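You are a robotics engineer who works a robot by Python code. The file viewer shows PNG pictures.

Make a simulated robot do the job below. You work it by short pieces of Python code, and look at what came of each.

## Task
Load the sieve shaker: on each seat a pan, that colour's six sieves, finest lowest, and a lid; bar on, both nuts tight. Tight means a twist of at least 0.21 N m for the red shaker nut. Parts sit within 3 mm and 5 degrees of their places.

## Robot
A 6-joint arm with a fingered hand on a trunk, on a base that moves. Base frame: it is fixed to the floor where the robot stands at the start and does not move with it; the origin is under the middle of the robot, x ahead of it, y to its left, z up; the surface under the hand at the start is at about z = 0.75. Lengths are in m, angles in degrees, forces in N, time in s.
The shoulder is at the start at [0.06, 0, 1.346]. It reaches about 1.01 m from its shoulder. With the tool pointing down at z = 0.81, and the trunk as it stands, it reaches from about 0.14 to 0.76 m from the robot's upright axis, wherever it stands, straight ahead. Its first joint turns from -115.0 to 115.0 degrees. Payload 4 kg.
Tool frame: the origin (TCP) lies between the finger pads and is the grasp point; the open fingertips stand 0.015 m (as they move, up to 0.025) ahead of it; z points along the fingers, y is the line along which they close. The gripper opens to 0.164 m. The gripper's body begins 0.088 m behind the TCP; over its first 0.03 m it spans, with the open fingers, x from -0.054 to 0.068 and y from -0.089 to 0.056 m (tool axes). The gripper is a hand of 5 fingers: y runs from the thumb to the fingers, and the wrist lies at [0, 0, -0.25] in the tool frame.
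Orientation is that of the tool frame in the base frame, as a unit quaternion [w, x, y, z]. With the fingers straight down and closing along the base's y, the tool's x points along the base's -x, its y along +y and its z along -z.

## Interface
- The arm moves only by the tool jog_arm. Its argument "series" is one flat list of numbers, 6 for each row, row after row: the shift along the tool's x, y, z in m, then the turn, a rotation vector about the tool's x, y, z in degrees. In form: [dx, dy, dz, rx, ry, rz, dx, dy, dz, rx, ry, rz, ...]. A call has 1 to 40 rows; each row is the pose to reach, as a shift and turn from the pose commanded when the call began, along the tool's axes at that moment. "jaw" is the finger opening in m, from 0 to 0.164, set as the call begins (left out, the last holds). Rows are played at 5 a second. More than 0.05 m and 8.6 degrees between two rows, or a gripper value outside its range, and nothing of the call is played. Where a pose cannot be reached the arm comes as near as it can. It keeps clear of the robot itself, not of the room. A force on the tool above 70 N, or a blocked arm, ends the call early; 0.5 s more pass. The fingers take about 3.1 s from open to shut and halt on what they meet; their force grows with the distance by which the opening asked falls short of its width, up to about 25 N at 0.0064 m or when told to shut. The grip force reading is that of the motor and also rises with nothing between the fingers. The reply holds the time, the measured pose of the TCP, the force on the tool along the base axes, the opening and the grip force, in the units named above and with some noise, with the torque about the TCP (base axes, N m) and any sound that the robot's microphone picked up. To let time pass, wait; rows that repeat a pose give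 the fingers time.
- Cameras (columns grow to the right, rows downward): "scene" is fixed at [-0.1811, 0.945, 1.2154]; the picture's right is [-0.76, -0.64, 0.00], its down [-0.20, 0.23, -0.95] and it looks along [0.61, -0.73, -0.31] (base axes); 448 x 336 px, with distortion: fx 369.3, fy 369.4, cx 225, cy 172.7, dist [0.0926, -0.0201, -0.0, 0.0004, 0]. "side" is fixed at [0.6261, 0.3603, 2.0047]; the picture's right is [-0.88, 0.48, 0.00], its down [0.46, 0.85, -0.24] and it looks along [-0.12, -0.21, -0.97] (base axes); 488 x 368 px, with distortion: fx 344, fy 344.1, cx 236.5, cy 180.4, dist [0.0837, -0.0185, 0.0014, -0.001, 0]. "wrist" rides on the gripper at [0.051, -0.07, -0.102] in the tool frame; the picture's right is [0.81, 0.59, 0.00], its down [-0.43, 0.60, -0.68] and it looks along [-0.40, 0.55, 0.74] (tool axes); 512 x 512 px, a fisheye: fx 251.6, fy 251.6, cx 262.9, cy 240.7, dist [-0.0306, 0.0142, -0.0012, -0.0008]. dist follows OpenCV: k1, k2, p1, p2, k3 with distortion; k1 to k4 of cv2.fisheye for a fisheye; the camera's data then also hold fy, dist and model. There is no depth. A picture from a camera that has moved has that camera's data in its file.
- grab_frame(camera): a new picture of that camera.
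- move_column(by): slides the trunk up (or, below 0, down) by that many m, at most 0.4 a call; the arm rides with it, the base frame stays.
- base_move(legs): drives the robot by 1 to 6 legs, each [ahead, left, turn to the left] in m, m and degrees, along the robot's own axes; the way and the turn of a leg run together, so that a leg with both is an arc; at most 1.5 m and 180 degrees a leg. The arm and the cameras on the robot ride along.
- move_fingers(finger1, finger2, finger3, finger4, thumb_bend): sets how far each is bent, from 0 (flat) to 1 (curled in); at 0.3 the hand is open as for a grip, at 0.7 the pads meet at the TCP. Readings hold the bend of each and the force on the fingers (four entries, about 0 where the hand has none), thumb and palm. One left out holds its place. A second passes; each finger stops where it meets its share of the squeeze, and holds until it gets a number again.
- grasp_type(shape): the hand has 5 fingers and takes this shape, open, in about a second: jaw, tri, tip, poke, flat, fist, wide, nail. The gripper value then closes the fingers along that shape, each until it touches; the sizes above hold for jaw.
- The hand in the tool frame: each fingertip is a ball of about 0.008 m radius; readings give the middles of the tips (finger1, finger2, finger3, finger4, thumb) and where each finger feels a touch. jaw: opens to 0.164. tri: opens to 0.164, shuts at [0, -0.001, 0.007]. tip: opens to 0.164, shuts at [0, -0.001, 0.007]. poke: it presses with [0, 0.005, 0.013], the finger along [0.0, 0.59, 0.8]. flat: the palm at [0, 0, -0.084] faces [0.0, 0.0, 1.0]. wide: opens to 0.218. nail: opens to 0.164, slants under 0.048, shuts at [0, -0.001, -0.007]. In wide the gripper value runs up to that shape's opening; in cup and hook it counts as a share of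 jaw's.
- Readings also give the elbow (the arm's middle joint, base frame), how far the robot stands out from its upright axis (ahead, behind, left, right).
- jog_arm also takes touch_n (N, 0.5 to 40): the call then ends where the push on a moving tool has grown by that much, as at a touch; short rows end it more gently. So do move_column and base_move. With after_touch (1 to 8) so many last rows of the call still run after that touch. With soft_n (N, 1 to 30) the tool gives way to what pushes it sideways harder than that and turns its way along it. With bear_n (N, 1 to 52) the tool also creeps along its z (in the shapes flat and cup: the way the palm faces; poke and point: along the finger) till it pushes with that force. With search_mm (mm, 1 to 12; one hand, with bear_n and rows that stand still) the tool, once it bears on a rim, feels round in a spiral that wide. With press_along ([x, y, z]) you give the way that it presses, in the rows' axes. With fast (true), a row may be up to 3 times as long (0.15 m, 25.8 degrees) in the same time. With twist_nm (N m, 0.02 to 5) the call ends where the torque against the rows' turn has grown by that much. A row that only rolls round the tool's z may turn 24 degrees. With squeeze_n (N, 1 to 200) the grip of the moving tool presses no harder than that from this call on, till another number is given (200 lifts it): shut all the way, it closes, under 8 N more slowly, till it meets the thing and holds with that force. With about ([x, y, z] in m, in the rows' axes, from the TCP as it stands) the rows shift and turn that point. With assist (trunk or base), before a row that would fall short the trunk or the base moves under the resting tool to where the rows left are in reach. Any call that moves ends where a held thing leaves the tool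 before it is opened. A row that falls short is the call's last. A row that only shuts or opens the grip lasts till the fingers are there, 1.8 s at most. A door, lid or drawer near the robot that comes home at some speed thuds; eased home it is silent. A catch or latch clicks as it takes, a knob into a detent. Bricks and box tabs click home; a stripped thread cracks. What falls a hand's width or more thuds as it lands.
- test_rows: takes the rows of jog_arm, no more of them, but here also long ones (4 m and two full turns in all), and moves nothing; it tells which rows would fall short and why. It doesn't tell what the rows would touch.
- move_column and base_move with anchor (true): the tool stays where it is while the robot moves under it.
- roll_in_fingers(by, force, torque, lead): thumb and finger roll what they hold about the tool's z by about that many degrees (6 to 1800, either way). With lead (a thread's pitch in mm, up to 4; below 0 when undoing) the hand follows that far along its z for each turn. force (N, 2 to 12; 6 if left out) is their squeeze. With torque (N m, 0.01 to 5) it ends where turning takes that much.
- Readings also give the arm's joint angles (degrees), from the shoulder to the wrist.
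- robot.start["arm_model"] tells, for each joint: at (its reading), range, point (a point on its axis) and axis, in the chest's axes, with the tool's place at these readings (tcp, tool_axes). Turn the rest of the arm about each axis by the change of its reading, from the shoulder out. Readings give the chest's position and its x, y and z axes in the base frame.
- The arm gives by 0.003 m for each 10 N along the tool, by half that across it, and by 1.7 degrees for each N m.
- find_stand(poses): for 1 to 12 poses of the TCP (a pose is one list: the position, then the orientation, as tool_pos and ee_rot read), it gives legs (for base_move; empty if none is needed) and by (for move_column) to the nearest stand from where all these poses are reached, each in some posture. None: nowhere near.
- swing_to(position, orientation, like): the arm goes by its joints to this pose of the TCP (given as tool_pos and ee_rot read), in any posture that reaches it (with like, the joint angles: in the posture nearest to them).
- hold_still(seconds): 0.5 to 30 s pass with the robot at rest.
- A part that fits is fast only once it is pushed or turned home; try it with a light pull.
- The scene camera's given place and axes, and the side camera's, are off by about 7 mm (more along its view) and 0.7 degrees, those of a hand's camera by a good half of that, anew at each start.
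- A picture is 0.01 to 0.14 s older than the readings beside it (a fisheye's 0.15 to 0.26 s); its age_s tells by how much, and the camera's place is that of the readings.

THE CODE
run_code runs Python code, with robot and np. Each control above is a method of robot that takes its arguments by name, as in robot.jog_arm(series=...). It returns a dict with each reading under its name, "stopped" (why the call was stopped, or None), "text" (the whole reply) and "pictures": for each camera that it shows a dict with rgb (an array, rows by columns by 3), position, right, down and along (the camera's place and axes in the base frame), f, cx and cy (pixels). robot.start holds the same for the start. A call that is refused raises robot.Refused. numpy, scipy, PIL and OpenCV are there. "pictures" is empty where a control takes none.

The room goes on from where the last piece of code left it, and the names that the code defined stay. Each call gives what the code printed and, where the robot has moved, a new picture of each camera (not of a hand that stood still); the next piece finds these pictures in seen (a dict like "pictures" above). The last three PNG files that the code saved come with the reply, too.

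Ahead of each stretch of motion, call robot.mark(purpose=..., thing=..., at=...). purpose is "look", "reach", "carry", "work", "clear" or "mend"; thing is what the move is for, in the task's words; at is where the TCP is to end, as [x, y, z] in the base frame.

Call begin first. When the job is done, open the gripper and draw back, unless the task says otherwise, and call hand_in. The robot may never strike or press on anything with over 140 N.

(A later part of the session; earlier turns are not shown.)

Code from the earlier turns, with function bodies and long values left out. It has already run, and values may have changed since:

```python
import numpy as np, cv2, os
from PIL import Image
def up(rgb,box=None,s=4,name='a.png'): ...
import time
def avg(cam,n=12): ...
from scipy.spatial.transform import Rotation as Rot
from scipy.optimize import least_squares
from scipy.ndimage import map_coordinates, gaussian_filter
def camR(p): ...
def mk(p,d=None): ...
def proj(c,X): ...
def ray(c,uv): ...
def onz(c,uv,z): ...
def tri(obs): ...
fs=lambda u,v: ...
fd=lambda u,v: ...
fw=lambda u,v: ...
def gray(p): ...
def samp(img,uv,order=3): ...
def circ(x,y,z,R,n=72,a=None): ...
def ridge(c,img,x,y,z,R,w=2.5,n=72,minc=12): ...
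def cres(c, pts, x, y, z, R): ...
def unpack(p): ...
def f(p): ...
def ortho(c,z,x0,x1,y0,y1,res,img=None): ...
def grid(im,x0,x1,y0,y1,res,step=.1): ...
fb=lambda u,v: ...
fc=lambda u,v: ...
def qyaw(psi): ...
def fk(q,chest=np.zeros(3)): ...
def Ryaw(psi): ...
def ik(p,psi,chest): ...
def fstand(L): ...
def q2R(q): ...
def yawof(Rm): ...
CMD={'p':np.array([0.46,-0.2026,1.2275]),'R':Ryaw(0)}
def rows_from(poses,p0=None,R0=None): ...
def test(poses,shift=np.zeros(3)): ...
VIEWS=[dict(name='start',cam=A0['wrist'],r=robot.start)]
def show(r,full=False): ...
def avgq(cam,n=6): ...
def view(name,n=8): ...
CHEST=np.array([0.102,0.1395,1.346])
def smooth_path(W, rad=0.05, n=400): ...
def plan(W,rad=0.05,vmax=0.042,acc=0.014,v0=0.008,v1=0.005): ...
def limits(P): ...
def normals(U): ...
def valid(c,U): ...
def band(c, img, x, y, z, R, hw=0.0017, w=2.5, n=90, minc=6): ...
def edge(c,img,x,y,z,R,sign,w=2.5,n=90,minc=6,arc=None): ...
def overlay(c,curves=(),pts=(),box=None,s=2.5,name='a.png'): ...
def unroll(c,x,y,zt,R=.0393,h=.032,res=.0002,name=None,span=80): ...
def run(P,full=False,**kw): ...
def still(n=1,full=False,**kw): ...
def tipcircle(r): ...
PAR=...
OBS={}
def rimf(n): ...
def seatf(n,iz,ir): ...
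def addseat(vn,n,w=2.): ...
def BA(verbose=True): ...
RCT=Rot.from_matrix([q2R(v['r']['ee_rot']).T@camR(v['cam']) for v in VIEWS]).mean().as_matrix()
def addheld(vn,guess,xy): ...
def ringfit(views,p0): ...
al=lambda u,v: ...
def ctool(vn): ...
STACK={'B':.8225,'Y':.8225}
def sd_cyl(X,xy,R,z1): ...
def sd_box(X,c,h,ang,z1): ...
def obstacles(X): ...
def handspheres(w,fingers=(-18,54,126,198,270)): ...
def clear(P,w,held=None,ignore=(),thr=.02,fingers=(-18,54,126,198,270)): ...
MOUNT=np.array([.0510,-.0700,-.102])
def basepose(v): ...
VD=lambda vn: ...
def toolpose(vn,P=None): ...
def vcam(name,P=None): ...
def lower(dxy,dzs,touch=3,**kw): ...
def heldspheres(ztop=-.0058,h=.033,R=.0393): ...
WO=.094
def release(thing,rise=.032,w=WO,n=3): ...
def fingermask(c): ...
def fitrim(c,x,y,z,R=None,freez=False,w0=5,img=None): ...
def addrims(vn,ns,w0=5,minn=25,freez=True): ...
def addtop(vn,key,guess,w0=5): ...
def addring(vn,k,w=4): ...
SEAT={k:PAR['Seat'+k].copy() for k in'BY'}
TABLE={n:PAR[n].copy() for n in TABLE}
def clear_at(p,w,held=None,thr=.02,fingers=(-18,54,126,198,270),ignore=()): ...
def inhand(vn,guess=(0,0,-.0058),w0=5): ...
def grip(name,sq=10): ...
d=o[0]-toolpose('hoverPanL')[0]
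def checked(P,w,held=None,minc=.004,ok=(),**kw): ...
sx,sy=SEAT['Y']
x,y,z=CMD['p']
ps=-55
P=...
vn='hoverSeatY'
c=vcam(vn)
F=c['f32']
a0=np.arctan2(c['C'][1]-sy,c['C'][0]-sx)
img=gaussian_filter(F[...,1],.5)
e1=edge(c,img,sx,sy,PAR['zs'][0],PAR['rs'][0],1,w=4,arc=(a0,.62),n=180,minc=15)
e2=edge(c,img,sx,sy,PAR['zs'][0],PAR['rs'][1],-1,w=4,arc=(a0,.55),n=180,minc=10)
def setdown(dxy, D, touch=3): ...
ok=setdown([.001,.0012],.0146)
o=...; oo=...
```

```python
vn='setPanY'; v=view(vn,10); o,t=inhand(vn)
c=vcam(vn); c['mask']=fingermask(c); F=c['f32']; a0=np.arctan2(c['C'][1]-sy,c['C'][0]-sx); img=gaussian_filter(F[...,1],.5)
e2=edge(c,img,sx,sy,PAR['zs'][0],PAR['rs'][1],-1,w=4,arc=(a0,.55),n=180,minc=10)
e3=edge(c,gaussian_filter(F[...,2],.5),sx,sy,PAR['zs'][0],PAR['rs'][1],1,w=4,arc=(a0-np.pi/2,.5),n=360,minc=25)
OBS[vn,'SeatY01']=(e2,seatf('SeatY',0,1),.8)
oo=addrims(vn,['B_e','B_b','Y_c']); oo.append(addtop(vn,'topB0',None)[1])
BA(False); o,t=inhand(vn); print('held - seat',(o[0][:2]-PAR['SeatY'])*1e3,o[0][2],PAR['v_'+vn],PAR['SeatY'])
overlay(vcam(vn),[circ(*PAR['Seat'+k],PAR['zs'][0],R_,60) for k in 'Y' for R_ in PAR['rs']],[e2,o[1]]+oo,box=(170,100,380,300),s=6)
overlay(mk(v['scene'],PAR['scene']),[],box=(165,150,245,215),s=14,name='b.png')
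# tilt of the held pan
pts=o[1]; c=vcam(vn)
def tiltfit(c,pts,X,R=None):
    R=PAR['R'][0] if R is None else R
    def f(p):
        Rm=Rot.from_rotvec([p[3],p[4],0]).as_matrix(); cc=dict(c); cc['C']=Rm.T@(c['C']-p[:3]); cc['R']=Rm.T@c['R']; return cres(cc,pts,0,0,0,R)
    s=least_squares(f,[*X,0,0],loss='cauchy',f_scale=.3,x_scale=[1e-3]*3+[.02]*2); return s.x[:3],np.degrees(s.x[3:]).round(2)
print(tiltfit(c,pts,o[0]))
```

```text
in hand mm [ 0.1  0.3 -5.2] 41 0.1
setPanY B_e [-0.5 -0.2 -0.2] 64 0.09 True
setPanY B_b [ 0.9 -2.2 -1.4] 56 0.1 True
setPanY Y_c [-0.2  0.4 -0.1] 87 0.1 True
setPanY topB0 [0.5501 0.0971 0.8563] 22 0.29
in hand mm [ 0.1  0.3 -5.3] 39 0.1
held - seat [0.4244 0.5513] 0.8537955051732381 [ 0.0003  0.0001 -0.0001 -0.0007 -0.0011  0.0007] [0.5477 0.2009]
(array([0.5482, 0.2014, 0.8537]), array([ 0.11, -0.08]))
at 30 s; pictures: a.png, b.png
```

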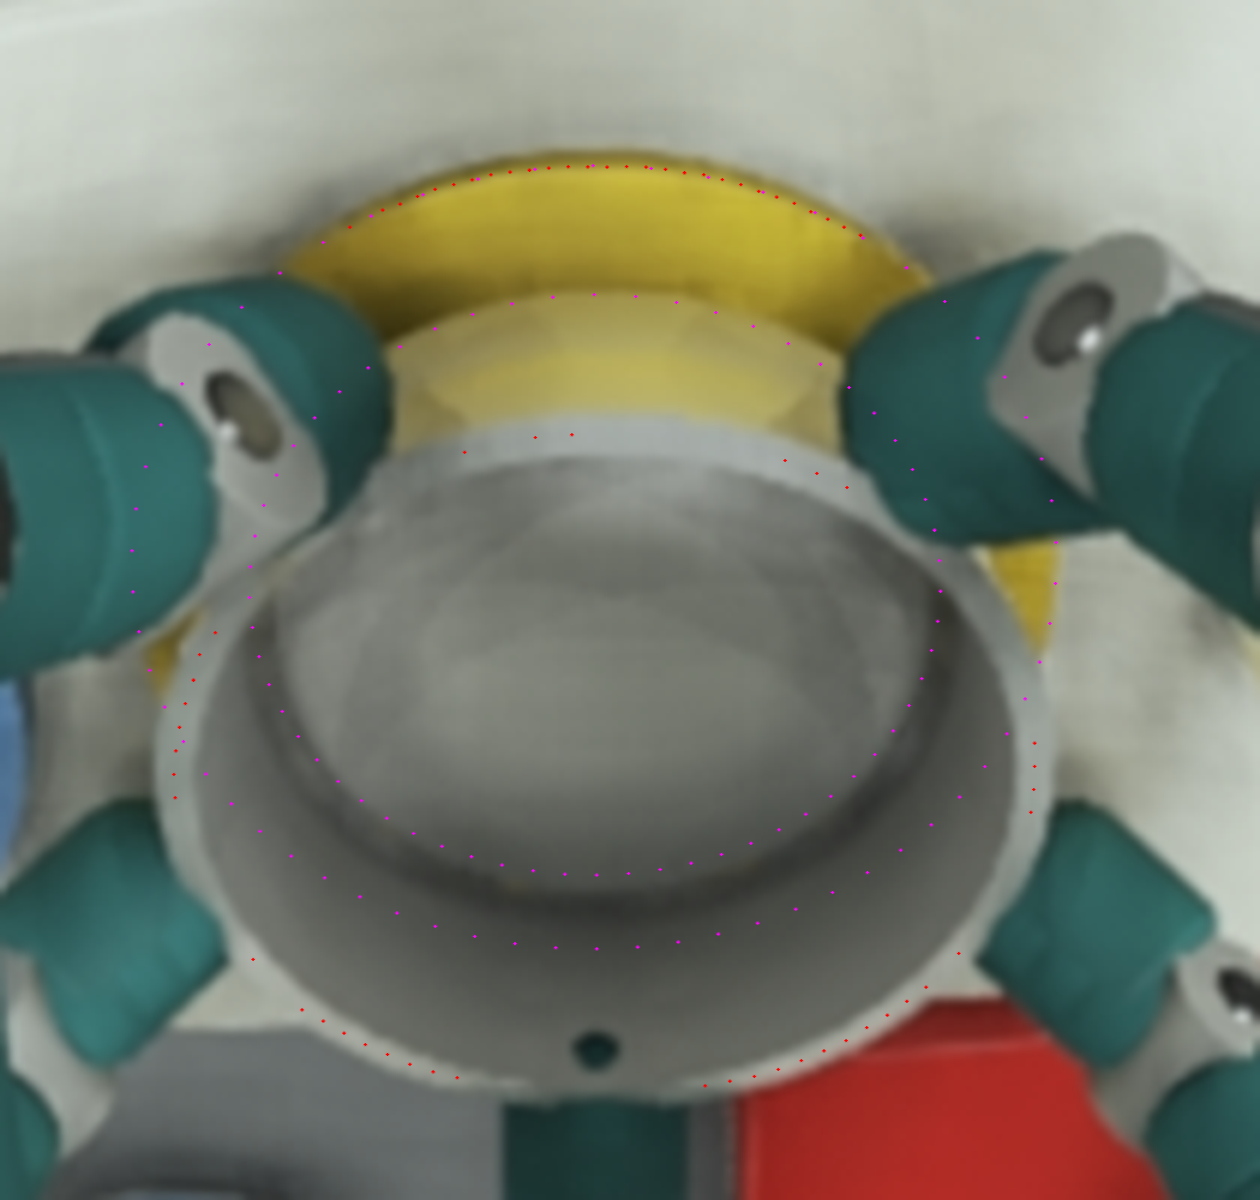

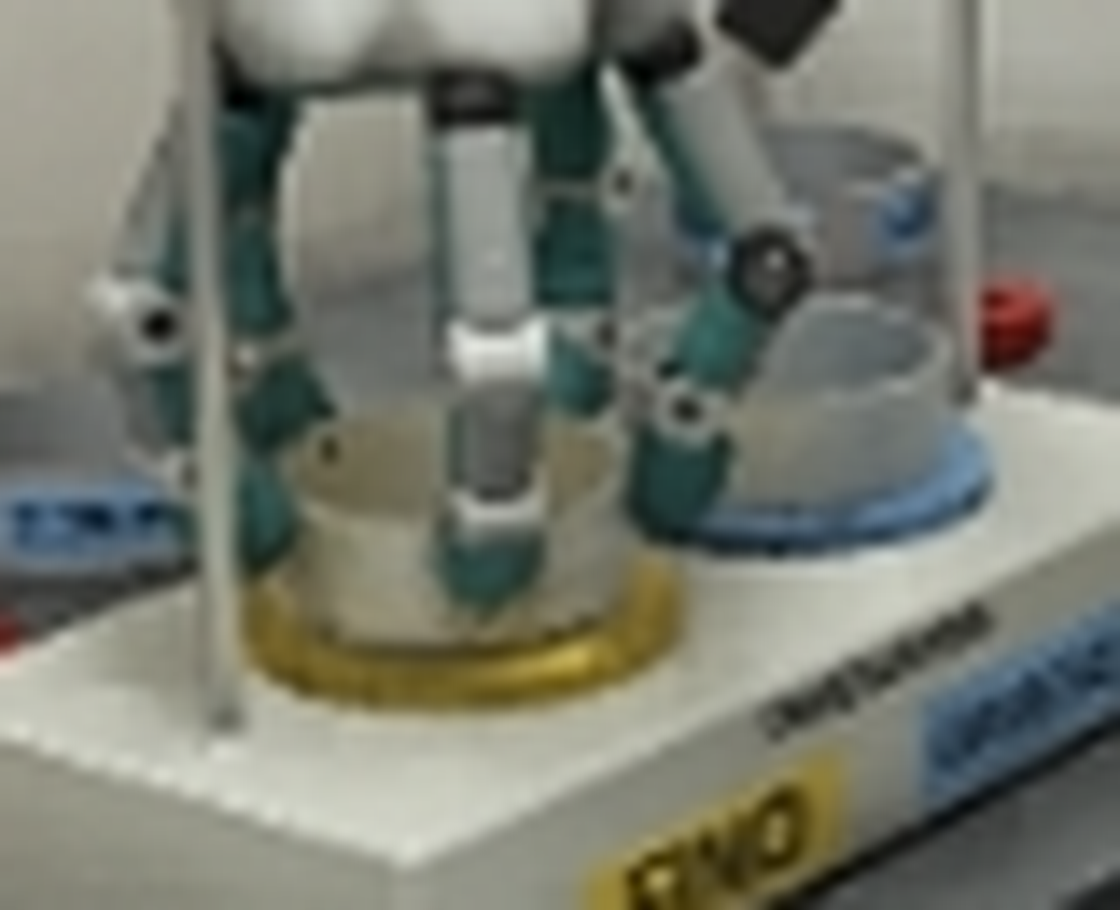

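```python
del OBS['setPanY','topB0']
r=robot.hold_still(seconds=0.6); show(r,True)
BA(False); o,t=inhand(vn); print('held - seat',(o[0][:2]-PAR['SeatY'])*1e3,o[0][2],PAR['v_'+vn],PAR['SeatY'],PAR['topB0'],PAR['SeatB'])
# shoulder and foot of a sieve, from close pictures
c=vcam('gripPanL'); 
cur=[circ(*PAR['Y_f'],z,R_,90) for z,R_ in((.7902,.0392),(.7632,.0392),(.757,.0345))]
overlay(c,cur,box=(280,278,370,355),s=12)
c=vcam('scene'); cur=[circ(*PAR['Y_d'],z,R_,60) for z,R_ in((.7902,.0392),(.7632,.0392),(.757,.0345))]
overlay(c,cur,box=(158,268,212,315),s=20,name='b.png')
```

```text
t 30.2 stop None p [0.5475, 0.2012, 0.8479] yaw -55.18 tilt [-0.41  0.21] F [-0.7, -1.4, -1.8] M [-0.04, 0.02, -0.02] w 0.0711 g 10.0
clock: 30.2
tool_pos: [0.5475, 0.2012, 0.8479]
ee_rot: [0.0, 0.463, 0.886, -0.004]
contact_force: [-0.7, -1.4, -1.8]
mean force: [-0.84, -0.73, -0.9]
moment: [-0.04, 0.02, -0.02]
width: 0.0711
finger_force: 10.0
shape: jaw
bend: [0.53, 0.52, 0.53, 0.52, 0.53]
finger forces: [8.8, 9.8, 9.0, 9.7, 11.0, 0.0]
fingertips: [[0.0414, -0.0119, 0.0062], [0.0257, 0.037, 0.0058], [-0.0263, 0.035, 0.0059], [-0.042, -0.0128, 0.0065], [0.0005, -0.0426, 0.0069]]
touch: [[0.0365, -0.0107, 0.0058], [0.0234, 0.0308, 0.0051], [-0.0241, 0.0313, 0.0068], [-0.0365, -0.0131, 0.0058], [-0.0013, -0.0385, 0.0067]]
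joint angles: [-9.1, 58.0, 0.0, 117.3, -1.8, 4.9, -23.9]
elbow: [0.4757, 0.1914, 1.4999]
trunk travel left (down, up): [-0.874, 0.116]
robot x, y, heading: [0.1011, 0.1382, 0.0]
stands out: [0.528, 0.342, 0.308, 0.308]
chest position: [0.103, 0.1401, 1.3449]
chest axes: [[1.0, 0.0, -0.0017], [0.0, 1.0, -0.0011], [0.0017, 0.0011, 1.0]]
in hand mm [ 0.1  0.3 -5.2] 39 0.1
held - seat [0.4453 0.4881] 0.8539238321562688 [ 0.0003 -0.0001  0.0001 -0.0008 -0.0003  0.0009] [0.5477 0.2009] [0.5538 0.0888 0.8496] [0.5533 0.089 ]
at 30 s; pictures: scene, wrist, side, a.png, b.png
```

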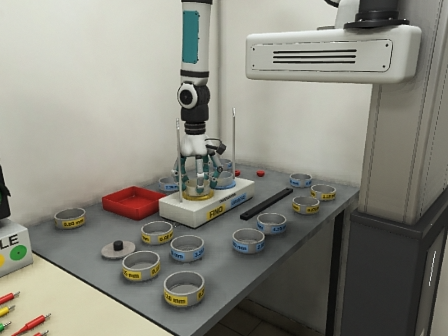

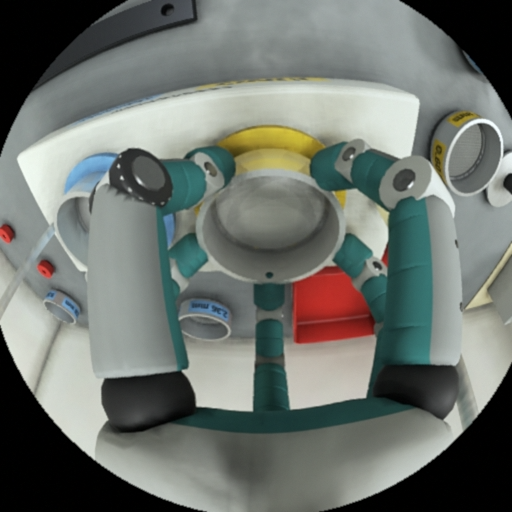

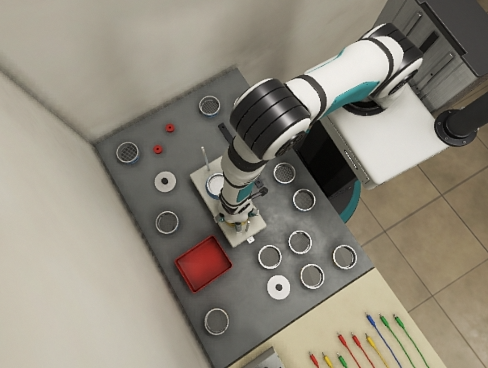

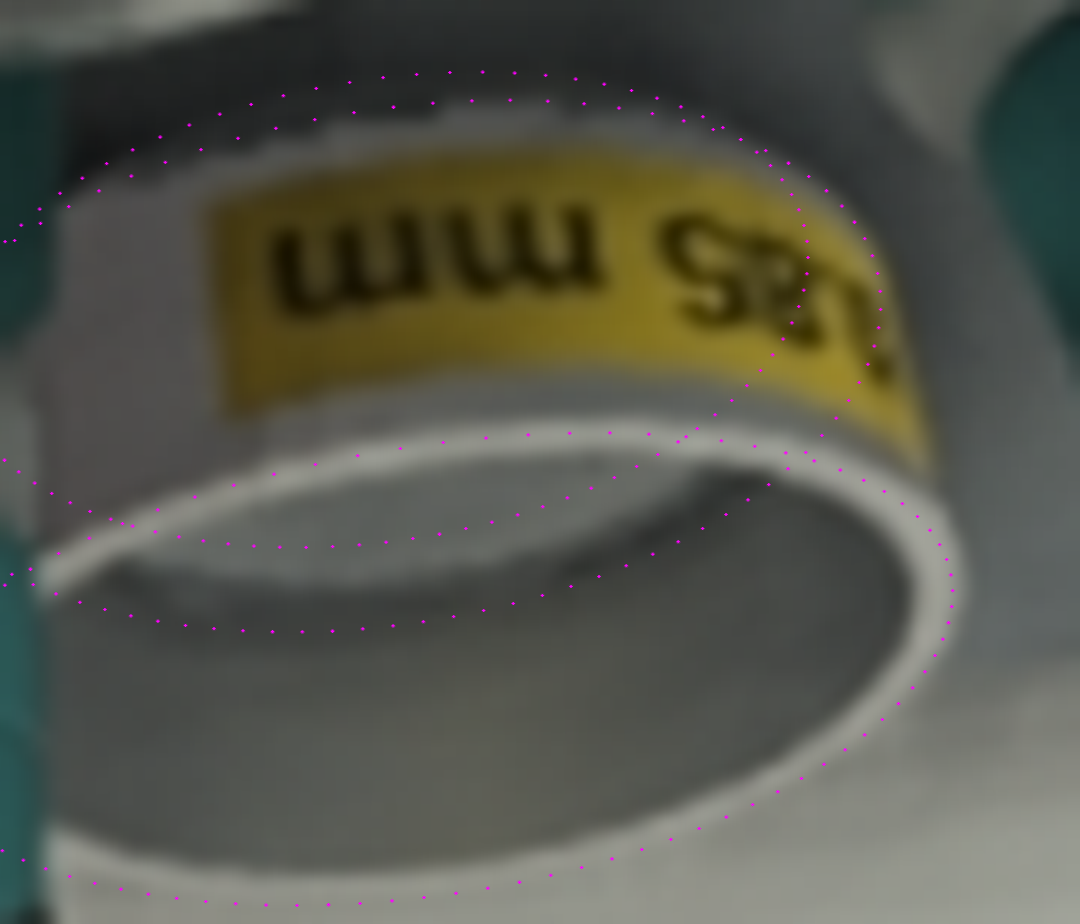

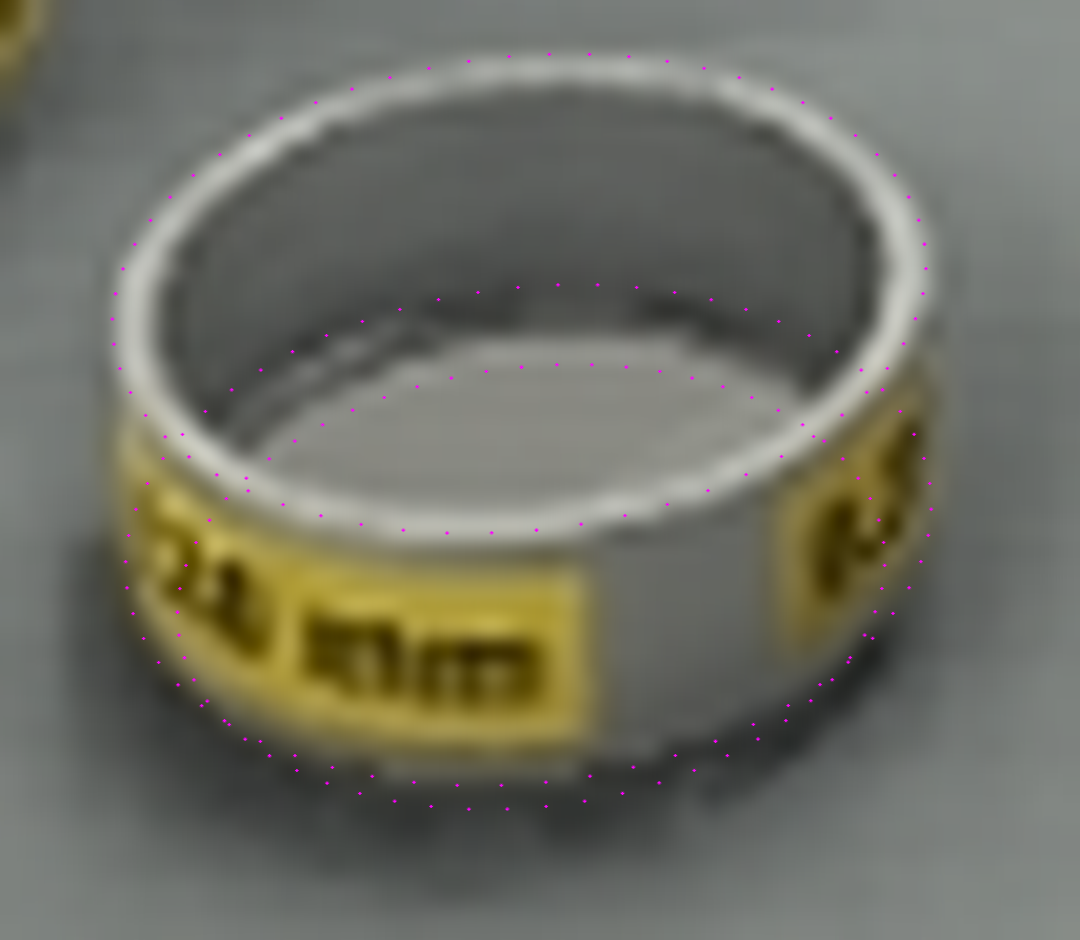

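```python
CMD['R']=Ryaw(-55.1)
z0=CMD['p'][2]; r=lower([-.0005,-.0005],[.0015,.003,.0045,.006,.0075,.009],touch=6)
went=z0-r['tool_pos'][2]
if r['stopped'] and abs(went-.004)<.0018:
    STACK['Y']=.8497
    release('pan on the yellow seat')
    v=view('relPanY'); o=addtop('relPanY','topY0',[*SEAT['Y'],.85]); oo=addrims('relPanY',['B_e','B_b','Y_c'])
    BA(False); print(PAR['topY0'],PAR['SeatY'],PAR['topB0'],PAR['SeatB']); print(tiltfit(vcam('relPanY'),o[1],PAR['topY0']))
    overlay(vcam('relPanY'),[],[o[1]]+oo)
```

```text
t 31.9 stop stopped in row 6: the force on the tool changed by as much as was asked; the commanded pose now lies on the row's line, as far along as the tool got p [0.5477, 0.202, 0.8444] yaw -55.13 tilt [-0.15  0.21] F [-0.1, -0.9, 0.9] M [-0.02, 0.03, -0.01] w 0.0711 g 10.3
   off aim mm [0.7 1.3 5.6]
   went [ 0.2  0.8 -3.4]
t 34.6 stop None p [0.5469, 0.2013, 0.8761] yaw -55.13 tilt [-0.2   0.11] F [-0.7, -0.1, 0.4] M [0.0, 0.0, -0.01] w 0.0938 g 0.1
   off aim mm [-0.8 -0.7 -0.3]
relPanY topY0 [0.5485 0.2016 0.8506] 68 0.1
relPanY B_e [1.2 0.1 0.4] 88 0.1 True
relPanY B_b [-1.   2.9  2.3] 45 0.1 True
relPanY Y_c [0.6 0.1 0.5] 60 0.01 True
[0.548  0.2013 0.85  ] [0.5478 0.2009] [0.5539 0.0888 0.8496] [0.5533 0.0891]
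(array([0.548 , 0.2014, 0.8499]), array([-0.15, -0.02]))
at 35 s; pictures: scene, wrist, side, a.png
```

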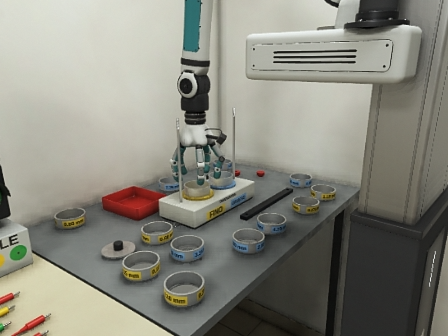

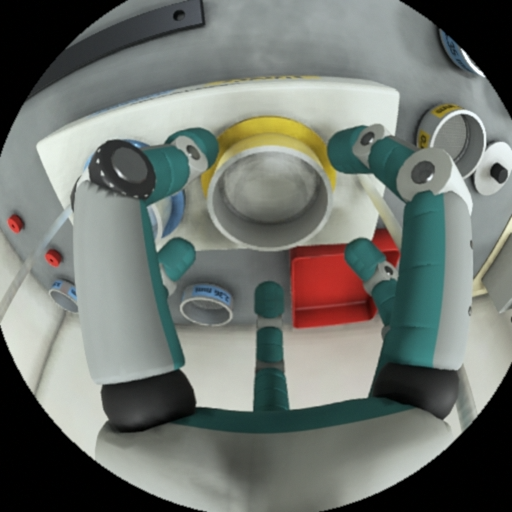

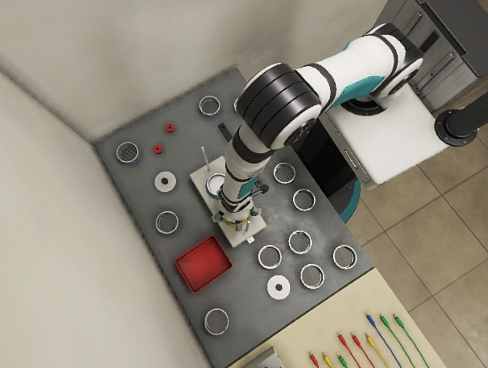

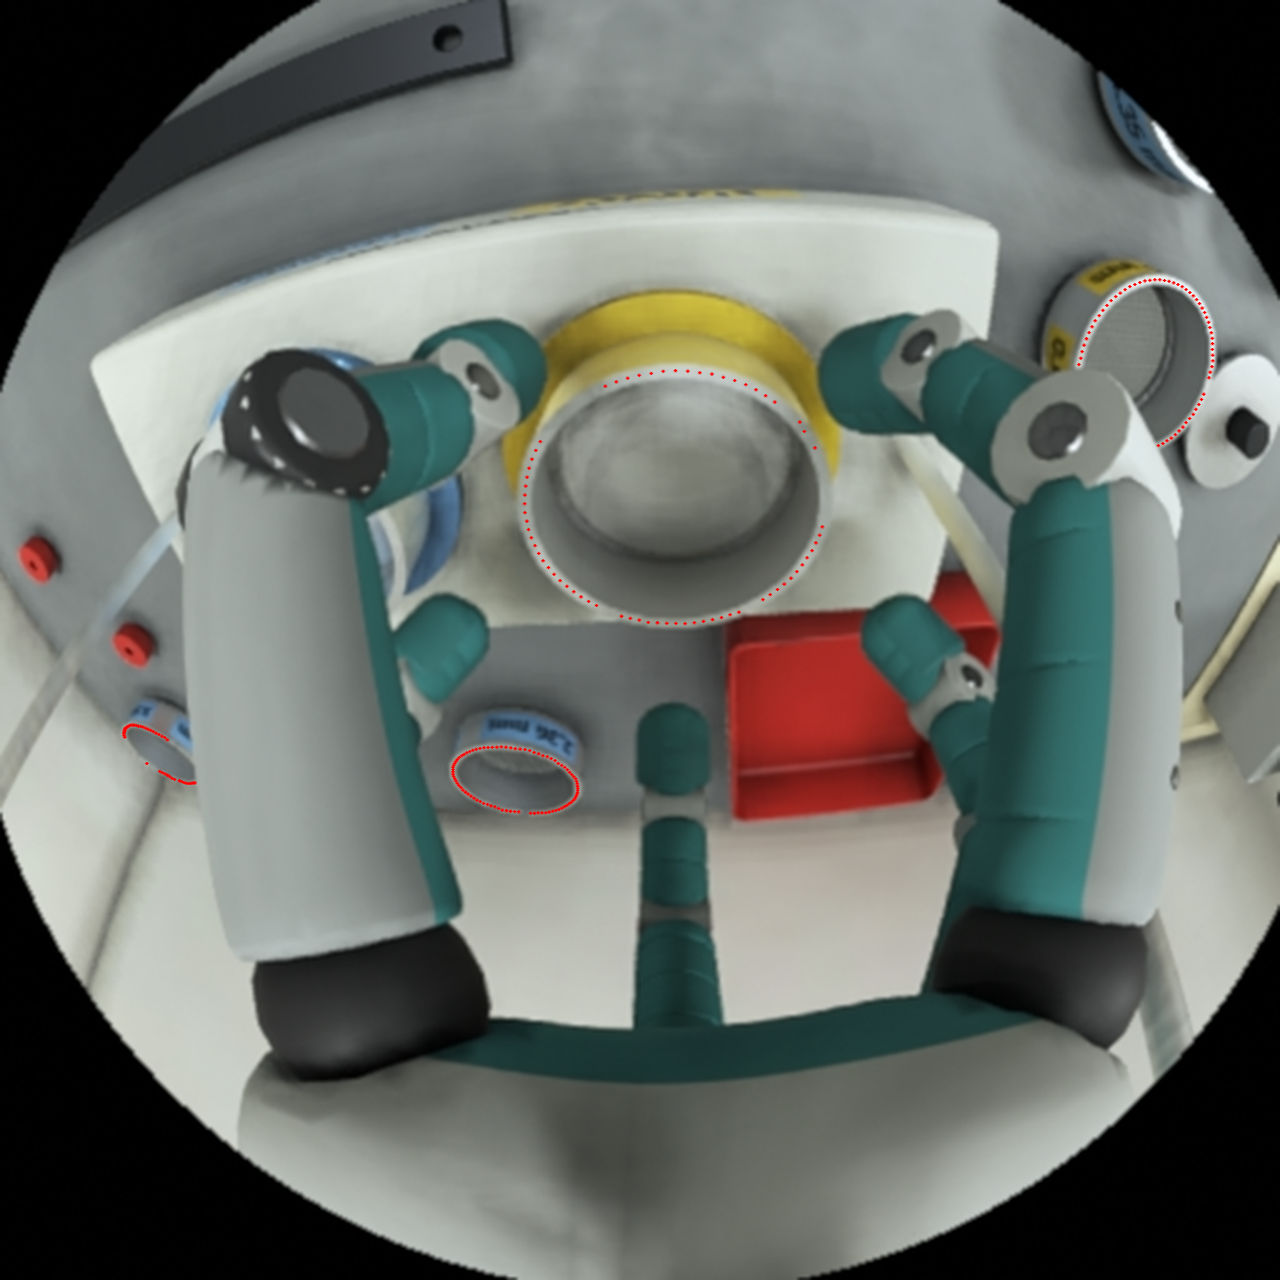

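```python
def cam_at(p):
    c=dict(VIEWS[-1]['cam']); Rm=Ryaw(p[3]); d=PAR['he']
    c['C']=np.array(p[:3])+Rm@(MOUNT+RCT@d[:3]); c['R']=Rm@RCT@Rot.from_rotvec(d[3:]).as_matrix(); return c
ref=[VD(n)['cam']['f32'] for n in('relPanB','passYc','hoverPanL','relPanY')]
HM=np.zeros((512,512),np.uint8)
for poly in([(165,125),(220,135),(218,165),(146,205),(160,245),(197,240),(195,275),(168,300),(186,365),(196,405),(252,408),(252,282),(286,282),(290,408),(368,398),(388,330),(345,265),(345,238),(385,245),(400,270),(405,200),(370,175),(328,172),(330,130),(385,122),(460,160),(474,210),(462,420),(420,512),(95,512),(92,385),(70,190),(90,140)],):
    pass
cv2.fillPoly(HM,[np.array([(165,125),(220,135),(218,165),(146,205),(160,245),(197,240),(195,275),(168,300),(186,365),(196,405),(196,512),(95,512),(92,385),(70,190),(90,140)])],1)
cv2.fillPoly(HM,[np.array([(368,398),(388,330),(345,265),(345,238),(385,245),(400,270),(405,200),(370,175),(328,172),(330,130),(385,122),(460,160),(474,210),(462,420),(420,512),(368,512)])],1)
HM[282:,252:288]=1; HM[400:]=1
uu,vv=np.meshgrid(np.arange(512),np.arange(512)); HM[np.hypot(uu-263,vv-241)>268]=1
DIG={'Y_b':145,'Y_c':168,'Y_d':199,'Y_e':195,'Y_f':146,'Y_a':133,'B_c':149,'B_d':180,'B_f':180}
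def legib(p,n):
    c=cam_at(p); best=0
    for a in DIG[n]+np.array([0,120,240]):
        aa=np.radians(a+np.array([-6,4,14])); X=circ(*PAR[n],.776,.0393,a=aa); U=proj(c,X)
        if ((c['C'][:2]-X[:,:2])*np.c_[np.cos(aa),np.sin(aa)]).sum(1).min()<=0: continue
        if U.min()<3 or U.max()>508 or HM[U[:,1].astype(int),U[:,0].astype(int)].any(): continue
        J1=(proj(c,circ(*PAR[n],.776,.0393,a=aa+.0254))-U); J2=proj(c,X+[0,0,.001])-U
        sv=min(np.linalg.svd(np.c_[J1[i],J2[i]])[1][1] for i in range(3)); best=max(best,sv)
    return best
print('known',legib([.45,.36,.85,-33],'Y_d'),legib([.45,.36,.85,-33],'Y_c'),legib([.653,.437,.785,-55],'Y_f'))
res=[]
for x in np.arange(.32,.46,.02):
  for y in np.arange(.0,.2,.02):
    for z in(.82,.84,.86):
      for ps in range(-115,5,10):
        p=[x,y,z,ps]; a=legib(p,'Y_b')
        if a>0: res.append((round(a,2),round(legib(p,'B_d'),2),round(legib(p,'B_c'),2),np.round(p,2)))
res.sort(key=lambda t:-min(t[0],t[1])); [print(r) for r in res[:8]]
res.sort(key=lambda t:-t[0]); [print(r) for r in res[:8]]
for p in([.42,.12,.85,-55],[.42,.12,.85,-40],[.40,.10,.84,-55],[.40,.10,.84,-40],[.43,.14,.86,-55],[.39,.08,.83,-45]): print(p,legib(p,'B_d'),legib(p,'B_c'),clear_at(p,WO))
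for ps in(-55,-70,-85): print(ps,legib([*PAR['Y_b'],.82,ps],'Y_b'))
```

```text
known 0.4620441753307949 0.42290666742674266 0.49423794249275305
(np.float64(0.35), np.float64(0.67), 0, array([  0.44,   0.12,   0.82, -45.  ]))
(np.float64(0.34), np.float64(0.57), 0, array([  0.46,   0.12,   0.86, -45.  ]))
(np.float64(0.33), np.float64(0.33), np.float64(0.24), array([  0.34,   0.12,   0.82, -25.  ]))
(np.float64(0.33), np.float64(0.63), np.float64(0.63), array([  0.44,   0.08,   0.82, -35.  ]))
(np.float64(0.33), np.float64(0.66), 0, array([  0.44,   0.1 ,   0.82, -45.  ]))
(np.float64(0.33), np.float64(0.66), 0, array([  0.44,   0.14,   0.82, -55.  ]))
(np.float64(0.33), np.float64(0.56), 0, array([  0.46,   0.1 ,   0.86, -45.  ]))
(np.float64(0.33), np.float64(0.54), 0, array([  0.46,   0.14,   0.86, -55.  ]))
(np.float64(0.71), 0, 0, array([   0.46,    0.  ,    0.82, -115.  ]))
(np.float64(0.66), 0, 0, array([   0.46,    0.  ,    0.82, -105.  ]))
(np.float64(0.64), 0, 0, array([   0.46,    0.02,    0.82, -105.  ]))
(np.float64(0.6), 0, 0, array([  0.46,   0.  ,   0.82, -95.  ]))
(np.float64(0.6), 0, 0, array([   0.46,    0.  ,    0.84, -115.  ]))
(np.float64(0.59), 0, 0, array([  0.46,   0.02,   0.82, -95.  ]))
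(np.float64(0.57), 0, 0, array([  0.46,   0.04,   0.82, -95.  ]))
(np.float64(0.56), np.float64(0.06), np.float64(0.08), array([  0.32,   0.1 ,   0.82, -45.  ]))
[0.42, 0.12, 0.85, -55] 0.4632018388405595 0 {'hand:shaker': 18.4}
[0.42, 0.12, 0.85, -40] 0.49492964221903774 0.13871762595604634 {'hand:shaker': 18.7}
[0.4, 0.1, 0.84, -55] 0.4398203672169909 0.1307571443624168 {}
[0.4, 0.1, 0.84, -40] 0 0.3300654086893737 {}
[0.43, 0.14, 0.86, -55] 0.4378841190272652 0 {}
[0.39, 0.08, 0.83, -45] 0.45450370454504035 0.43396202689827396 {}
-55 0.24248851165570567
-70 0.38207671842148816
-85 0.46980887157432866
at 35 s; pictures: none, as the robot has not moved
```

```python
res=[]
for x in np.arange(.42,.47,.005):
  for y in np.arange(.04,.15,.01):
    for z in(.835,.85,.865,.88):
      for ps in range(-70,-25,5):
        p=[x,y,z,ps]; a=legib(p,'Y_b')
        if a>.3:
            b=legib(p,'B_d')
            if b>.4 and not clear_at(p,WO,thr=.012): res.append((round(a,2),round(b,2),np.round(p,3)))
res.sort(key=lambda t:-t[0]); [print(r) for r in res[:8]]
```

```text
(np.float64(0.34), np.float64(0.58), array([  0.455,   0.14 ,   0.85 , -50.   ]))
(np.float64(0.33), np.float64(0.58), array([  0.45,   0.12,   0.85, -40.  ]))
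(np.float64(0.33), np.float64(0.57), array([  0.455,   0.14 ,   0.85 , -55.   ]))
(np.float64(0.33), np.float64(0.54), array([  0.46 ,   0.13 ,   0.865, -45.   ]))
(np.float64(0.32), np.float64(0.57), array([  0.45,   0.13,   0.85, -50.  ]))
(np.float64(0.32), np.float64(0.58), array([  0.45,   0.13,   0.85, -45.  ]))
(np.float64(0.32), np.float64(0.56), array([  0.45,   0.14,   0.85, -50.  ]))
(np.float64(0.32), np.float64(0.54), array([  0.46 ,   0.13 ,   0.865, -50.   ]))
at 35 s; pictures: none, as the robot has not moved
```

```python
x,y,z=CMD['p']
P=plan([[x-.015,y-.028,.888,-53],[.46,.135,.885,-45],[.448,.12,.852,-42]],rad=[.02,.025])
checked(P,WO)
robot.mark(purpose='reach',thing='finest yellow sieve',at=[*map(float,PAR['Y_b']),0.785])
r=run(P)
vn='passFront'; v=view(vn,14); oo=addrims(vn,['B_d','B_c','Y_b','B_f','B_a','Y_c']); c=vcam(vn)
overlay(c,[],oo)
Image.fromarray(np.vstack([unroll(c,*PAR[n],PAR['zt'][0],name=n,res=.00012) for n in['B_d','Y_b','B_f','B_a']])).save('b.png')
```

```text
rows 6 J4 122..134 J6 -10..6 J7 -52..-28 err 0.0001 {'hand:rodY': (7.3, 1.1), 'hand:stackY': (14.9, 0.5)}
t 36.2 stop None p [0.4489, 0.1204, 0.8518] yaw -41.94 tilt [0.08 0.21] F [0.4, -0.5, -0.2] M [0.02, -0.02, 0.02] w 0.0938 g 0.1
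   off aim mm [ 0.9  0.4 -0.2]
passFront B_d [-1.4 -1.6 -2.6] 33 0.1 True
passFront B_c [-0.7 -0.8 -3.2] 46 0.1 True
passFront Y_b none
passFront B_f [-2.2 -1.7 -2.2] 49 0.01 True
passFront B_a none
passFront Y_c none
at 36 s; pictures: scene, wrist, side, a.png, b.png
```

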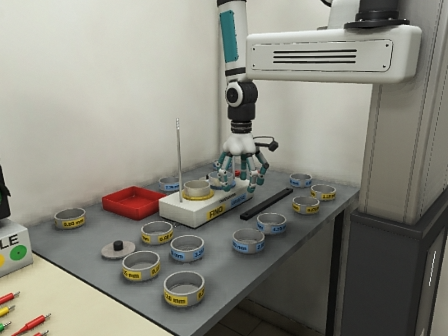

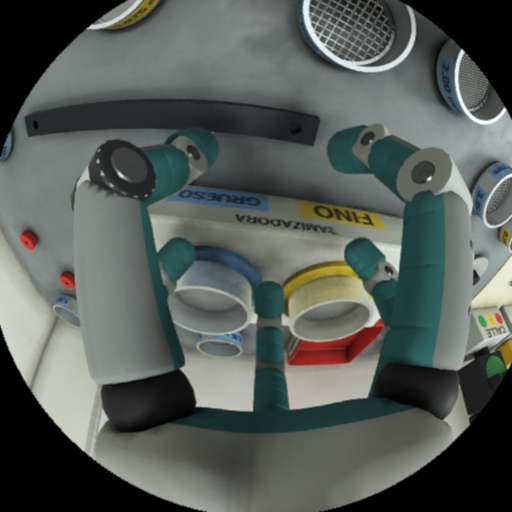

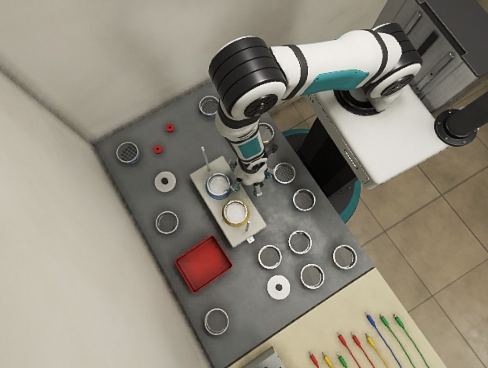

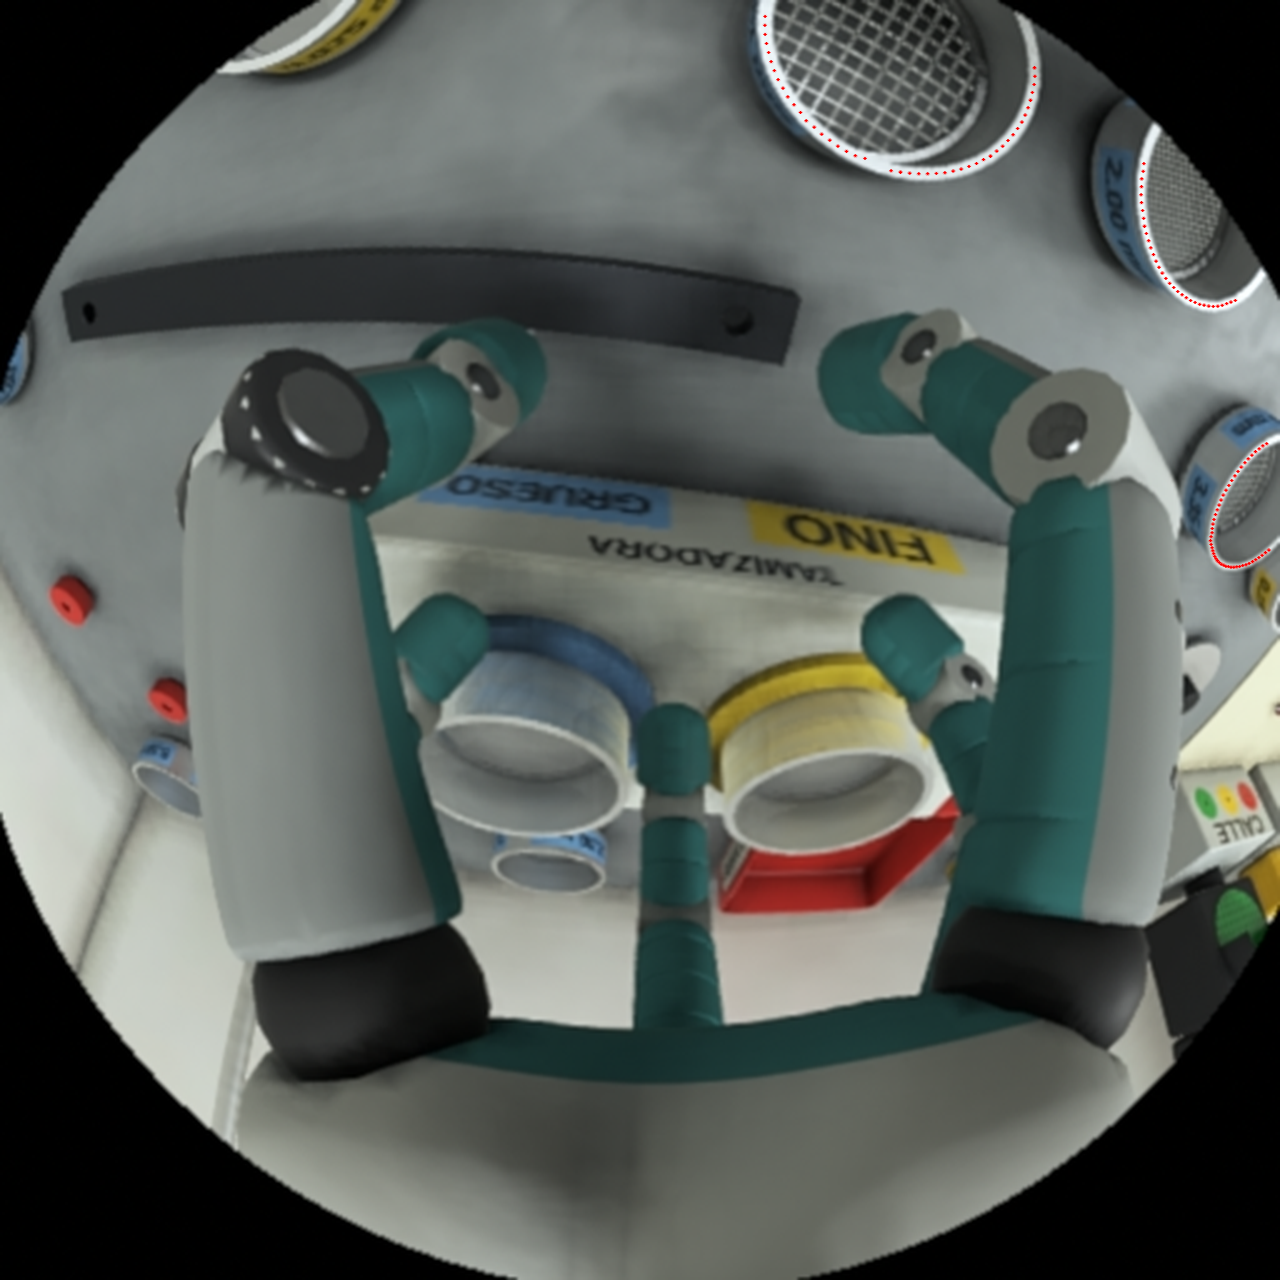

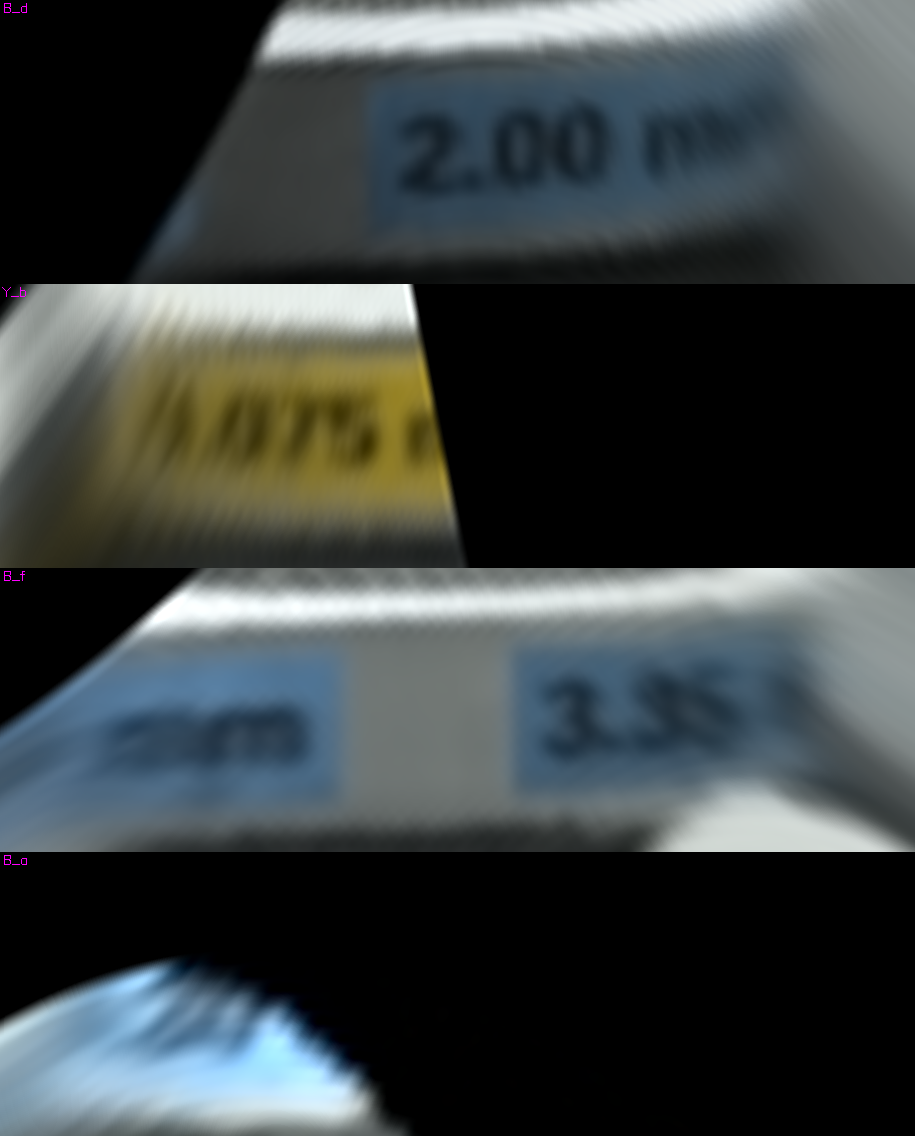

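```python
from scipy.interpolate import BSpline
BA(False); TABLE={n:PAR[n].copy() for n in TABLE}
def bsp(C,n):
    k=3; m=len(C); kn=np.r_[[0]*k,np.linspace(0,1,m-k+1),[1]*k]; return BSpline(kn,C,k)(np.linspace(0,1,n))
def withyaw(X,a,b,f0=.1,f1=.8):
    s=np.r_[0,np.cumsum(np.linalg.norm(np.diff(X,axis=0),axis=1))]; u=np.clip((s/s[-1]-f0)/(f1-f0),0,1); return np.c_[X,a+(b-a)*u*u*(3-2*u)],s
def dists(P,S):
    Rs=Rot.from_euler('z',P[:,3:4],degrees=True).as_matrix()@Ryaw(0); X=(np.einsum('nij,mj->nmi',Rs,S[:,:3])+P[:,None,:3]).reshape(-1,3)
    o=obstacles(X); return list(o),np.array([(d.reshape(len(P),-1)-S[:,3]).min(1) for d in o.values()])
def timed(P,vmax=.04,acc=.013,v0=.008,v1=.005):
    d=np.diff(P,axis=0); S=np.r_[0,np.cumsum(np.maximum(np.linalg.norm(d[:,:3],axis=1),abs(d[:,3])*.0058)+1e-9)]; L=S[-1]
    s=np.linspace(0,L,400); X=np.array([np.interp(s,S,P[:,k]) for k in range(3)]).T; ds=s[1]
    T=np.gradient(gaussian_filter(X,(2,0),mode='nearest'),ds,axis=0); K=np.linalg.norm(np.gradient(T,ds,axis=0),axis=1); K[:8]=K[-8:]=0
    v=np.minimum(vmax,np.sqrt(.016/(K+1e-6))); v=np.maximum(v,.012); v[0]=v0; v[-1]=v1
    for i in range(1,len(v)): v[i]=min(v[i],np.sqrt(v[i-1]**2+2*acc*ds))
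    for i in range(len(v)-2,-1,-1): v[i]=min(v[i],np.sqrt(v[i+1]**2+2*acc*ds))
    t=np.r_[0,np.cumsum(ds/((v[1:]+v[:-1])/2))]; n=max(1,int(np.ceil(t[-1]))); si=np.interp(np.linspace(0,t[-1],n+1)[1:],t,s)
    return np.array([np.interp(si,S,P[:,k]) for k in range(4)]).T
def route(goal,via,w,held=None,up0=.03,up1=.035,margin=.016,start=None,fingers=(-18,54,126,198,270),yawspan=(.1,.8),**kw):
    S0=np.array([*CMD['p'],yawof(CMD['R'])]) if start is None else np.array(start,float); G=np.array(goal,float); via=np.array(via,float)
    H=handspheres(w,fingers); sets=[H]+([held[::2]] if held is not None else [])
    def path(v,n):
        C=[S0[:3]]+([S0[:3]+[0,0,up0*.5],S0[:3]+[0,0,up0*1.3]] if up0>0 else [])+list(v.reshape(-1,3))+[G[:3]+[0,0,up1*1.3],G[:3]+[0,0,up1*.5],G[:3]]
        return withyaw(bsp(np.array(C),n),S0[3],G[3],*yawspan)
    ends=[dists(np.array([S0,G]),S)[1] for S in sets]
    def f(v):
        P,s=path(v,46); r=[np.array([np.sqrt(s[-1])])*.25,np.diff(P[:,:3],2,axis=0).ravel()*3]
        for S,e in zip(sets,ends):
            need=np.minimum(margin,np.minimum(e[:,:1]+.12*s[None]-.001,e[:,1:]+.12*(s[-1]-s[None])-.001))
            r.append(np.maximum(need-dists(P,S)[1],0).ravel()*25)
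        d=np.linalg.norm(P[:,:3]+[0,0,.25]-CHEST-[.0588,0,0],axis=1); r.append(np.maximum(.308-d,0)*20); r.append(np.maximum(d-max(.75,d[0],d[-1]),0)*20)
        return np.concatenate(r)
    s=least_squares(f,via.ravel(),x_scale=.02,diff_step=1e-3,max_nfev=30)
    P,sl=path(s.x,300); print('route %.2f m'%sl[-1],s.x.reshape(-1,3).round(3).tolist()); return timed(P,**kw)
t=time.time()
P=route([*PAR['Y_b'],.785,-55],[[.40,.08,.85],[.35,.02,.845]],WO,up0=0); print(P); checked(P,WO); print(time.time()-t)
```

```text
route 0.23 m [[0.403, 0.079, 0.847], [0.345, 0.019, 0.823]]
[[  0.4385   0.1108   0.8505 -42.    ]
 [  0.419    0.0927   0.8472 -42.4315]
 [  0.3922   0.0668   0.8409 -45.5167]
 [  0.3649   0.0394   0.8331 -50.1201]
 [  0.3387   0.0122   0.8276 -53.8686]
 [  0.3199  -0.0077   0.8252 -54.9936]
 [  0.3107  -0.0176   0.8163 -55.    ]
 [  0.3083  -0.0203   0.7962 -55.    ]
 [  0.3082  -0.0203   0.785  -55.    ]]
rows 9 J4 132..138 J6 -24..-11 J7 -82..-54 err 0.0003 {'hand:stackB': (15.6, 0.0), 'hand:Y_b': (6.1, 7.9), 'hand:shaker': (15.7, 1.7), 'hand:table': (12.0, 9.0)}
3.9943654537200928
at 36 s; pictures: none, as the robot has not moved
```

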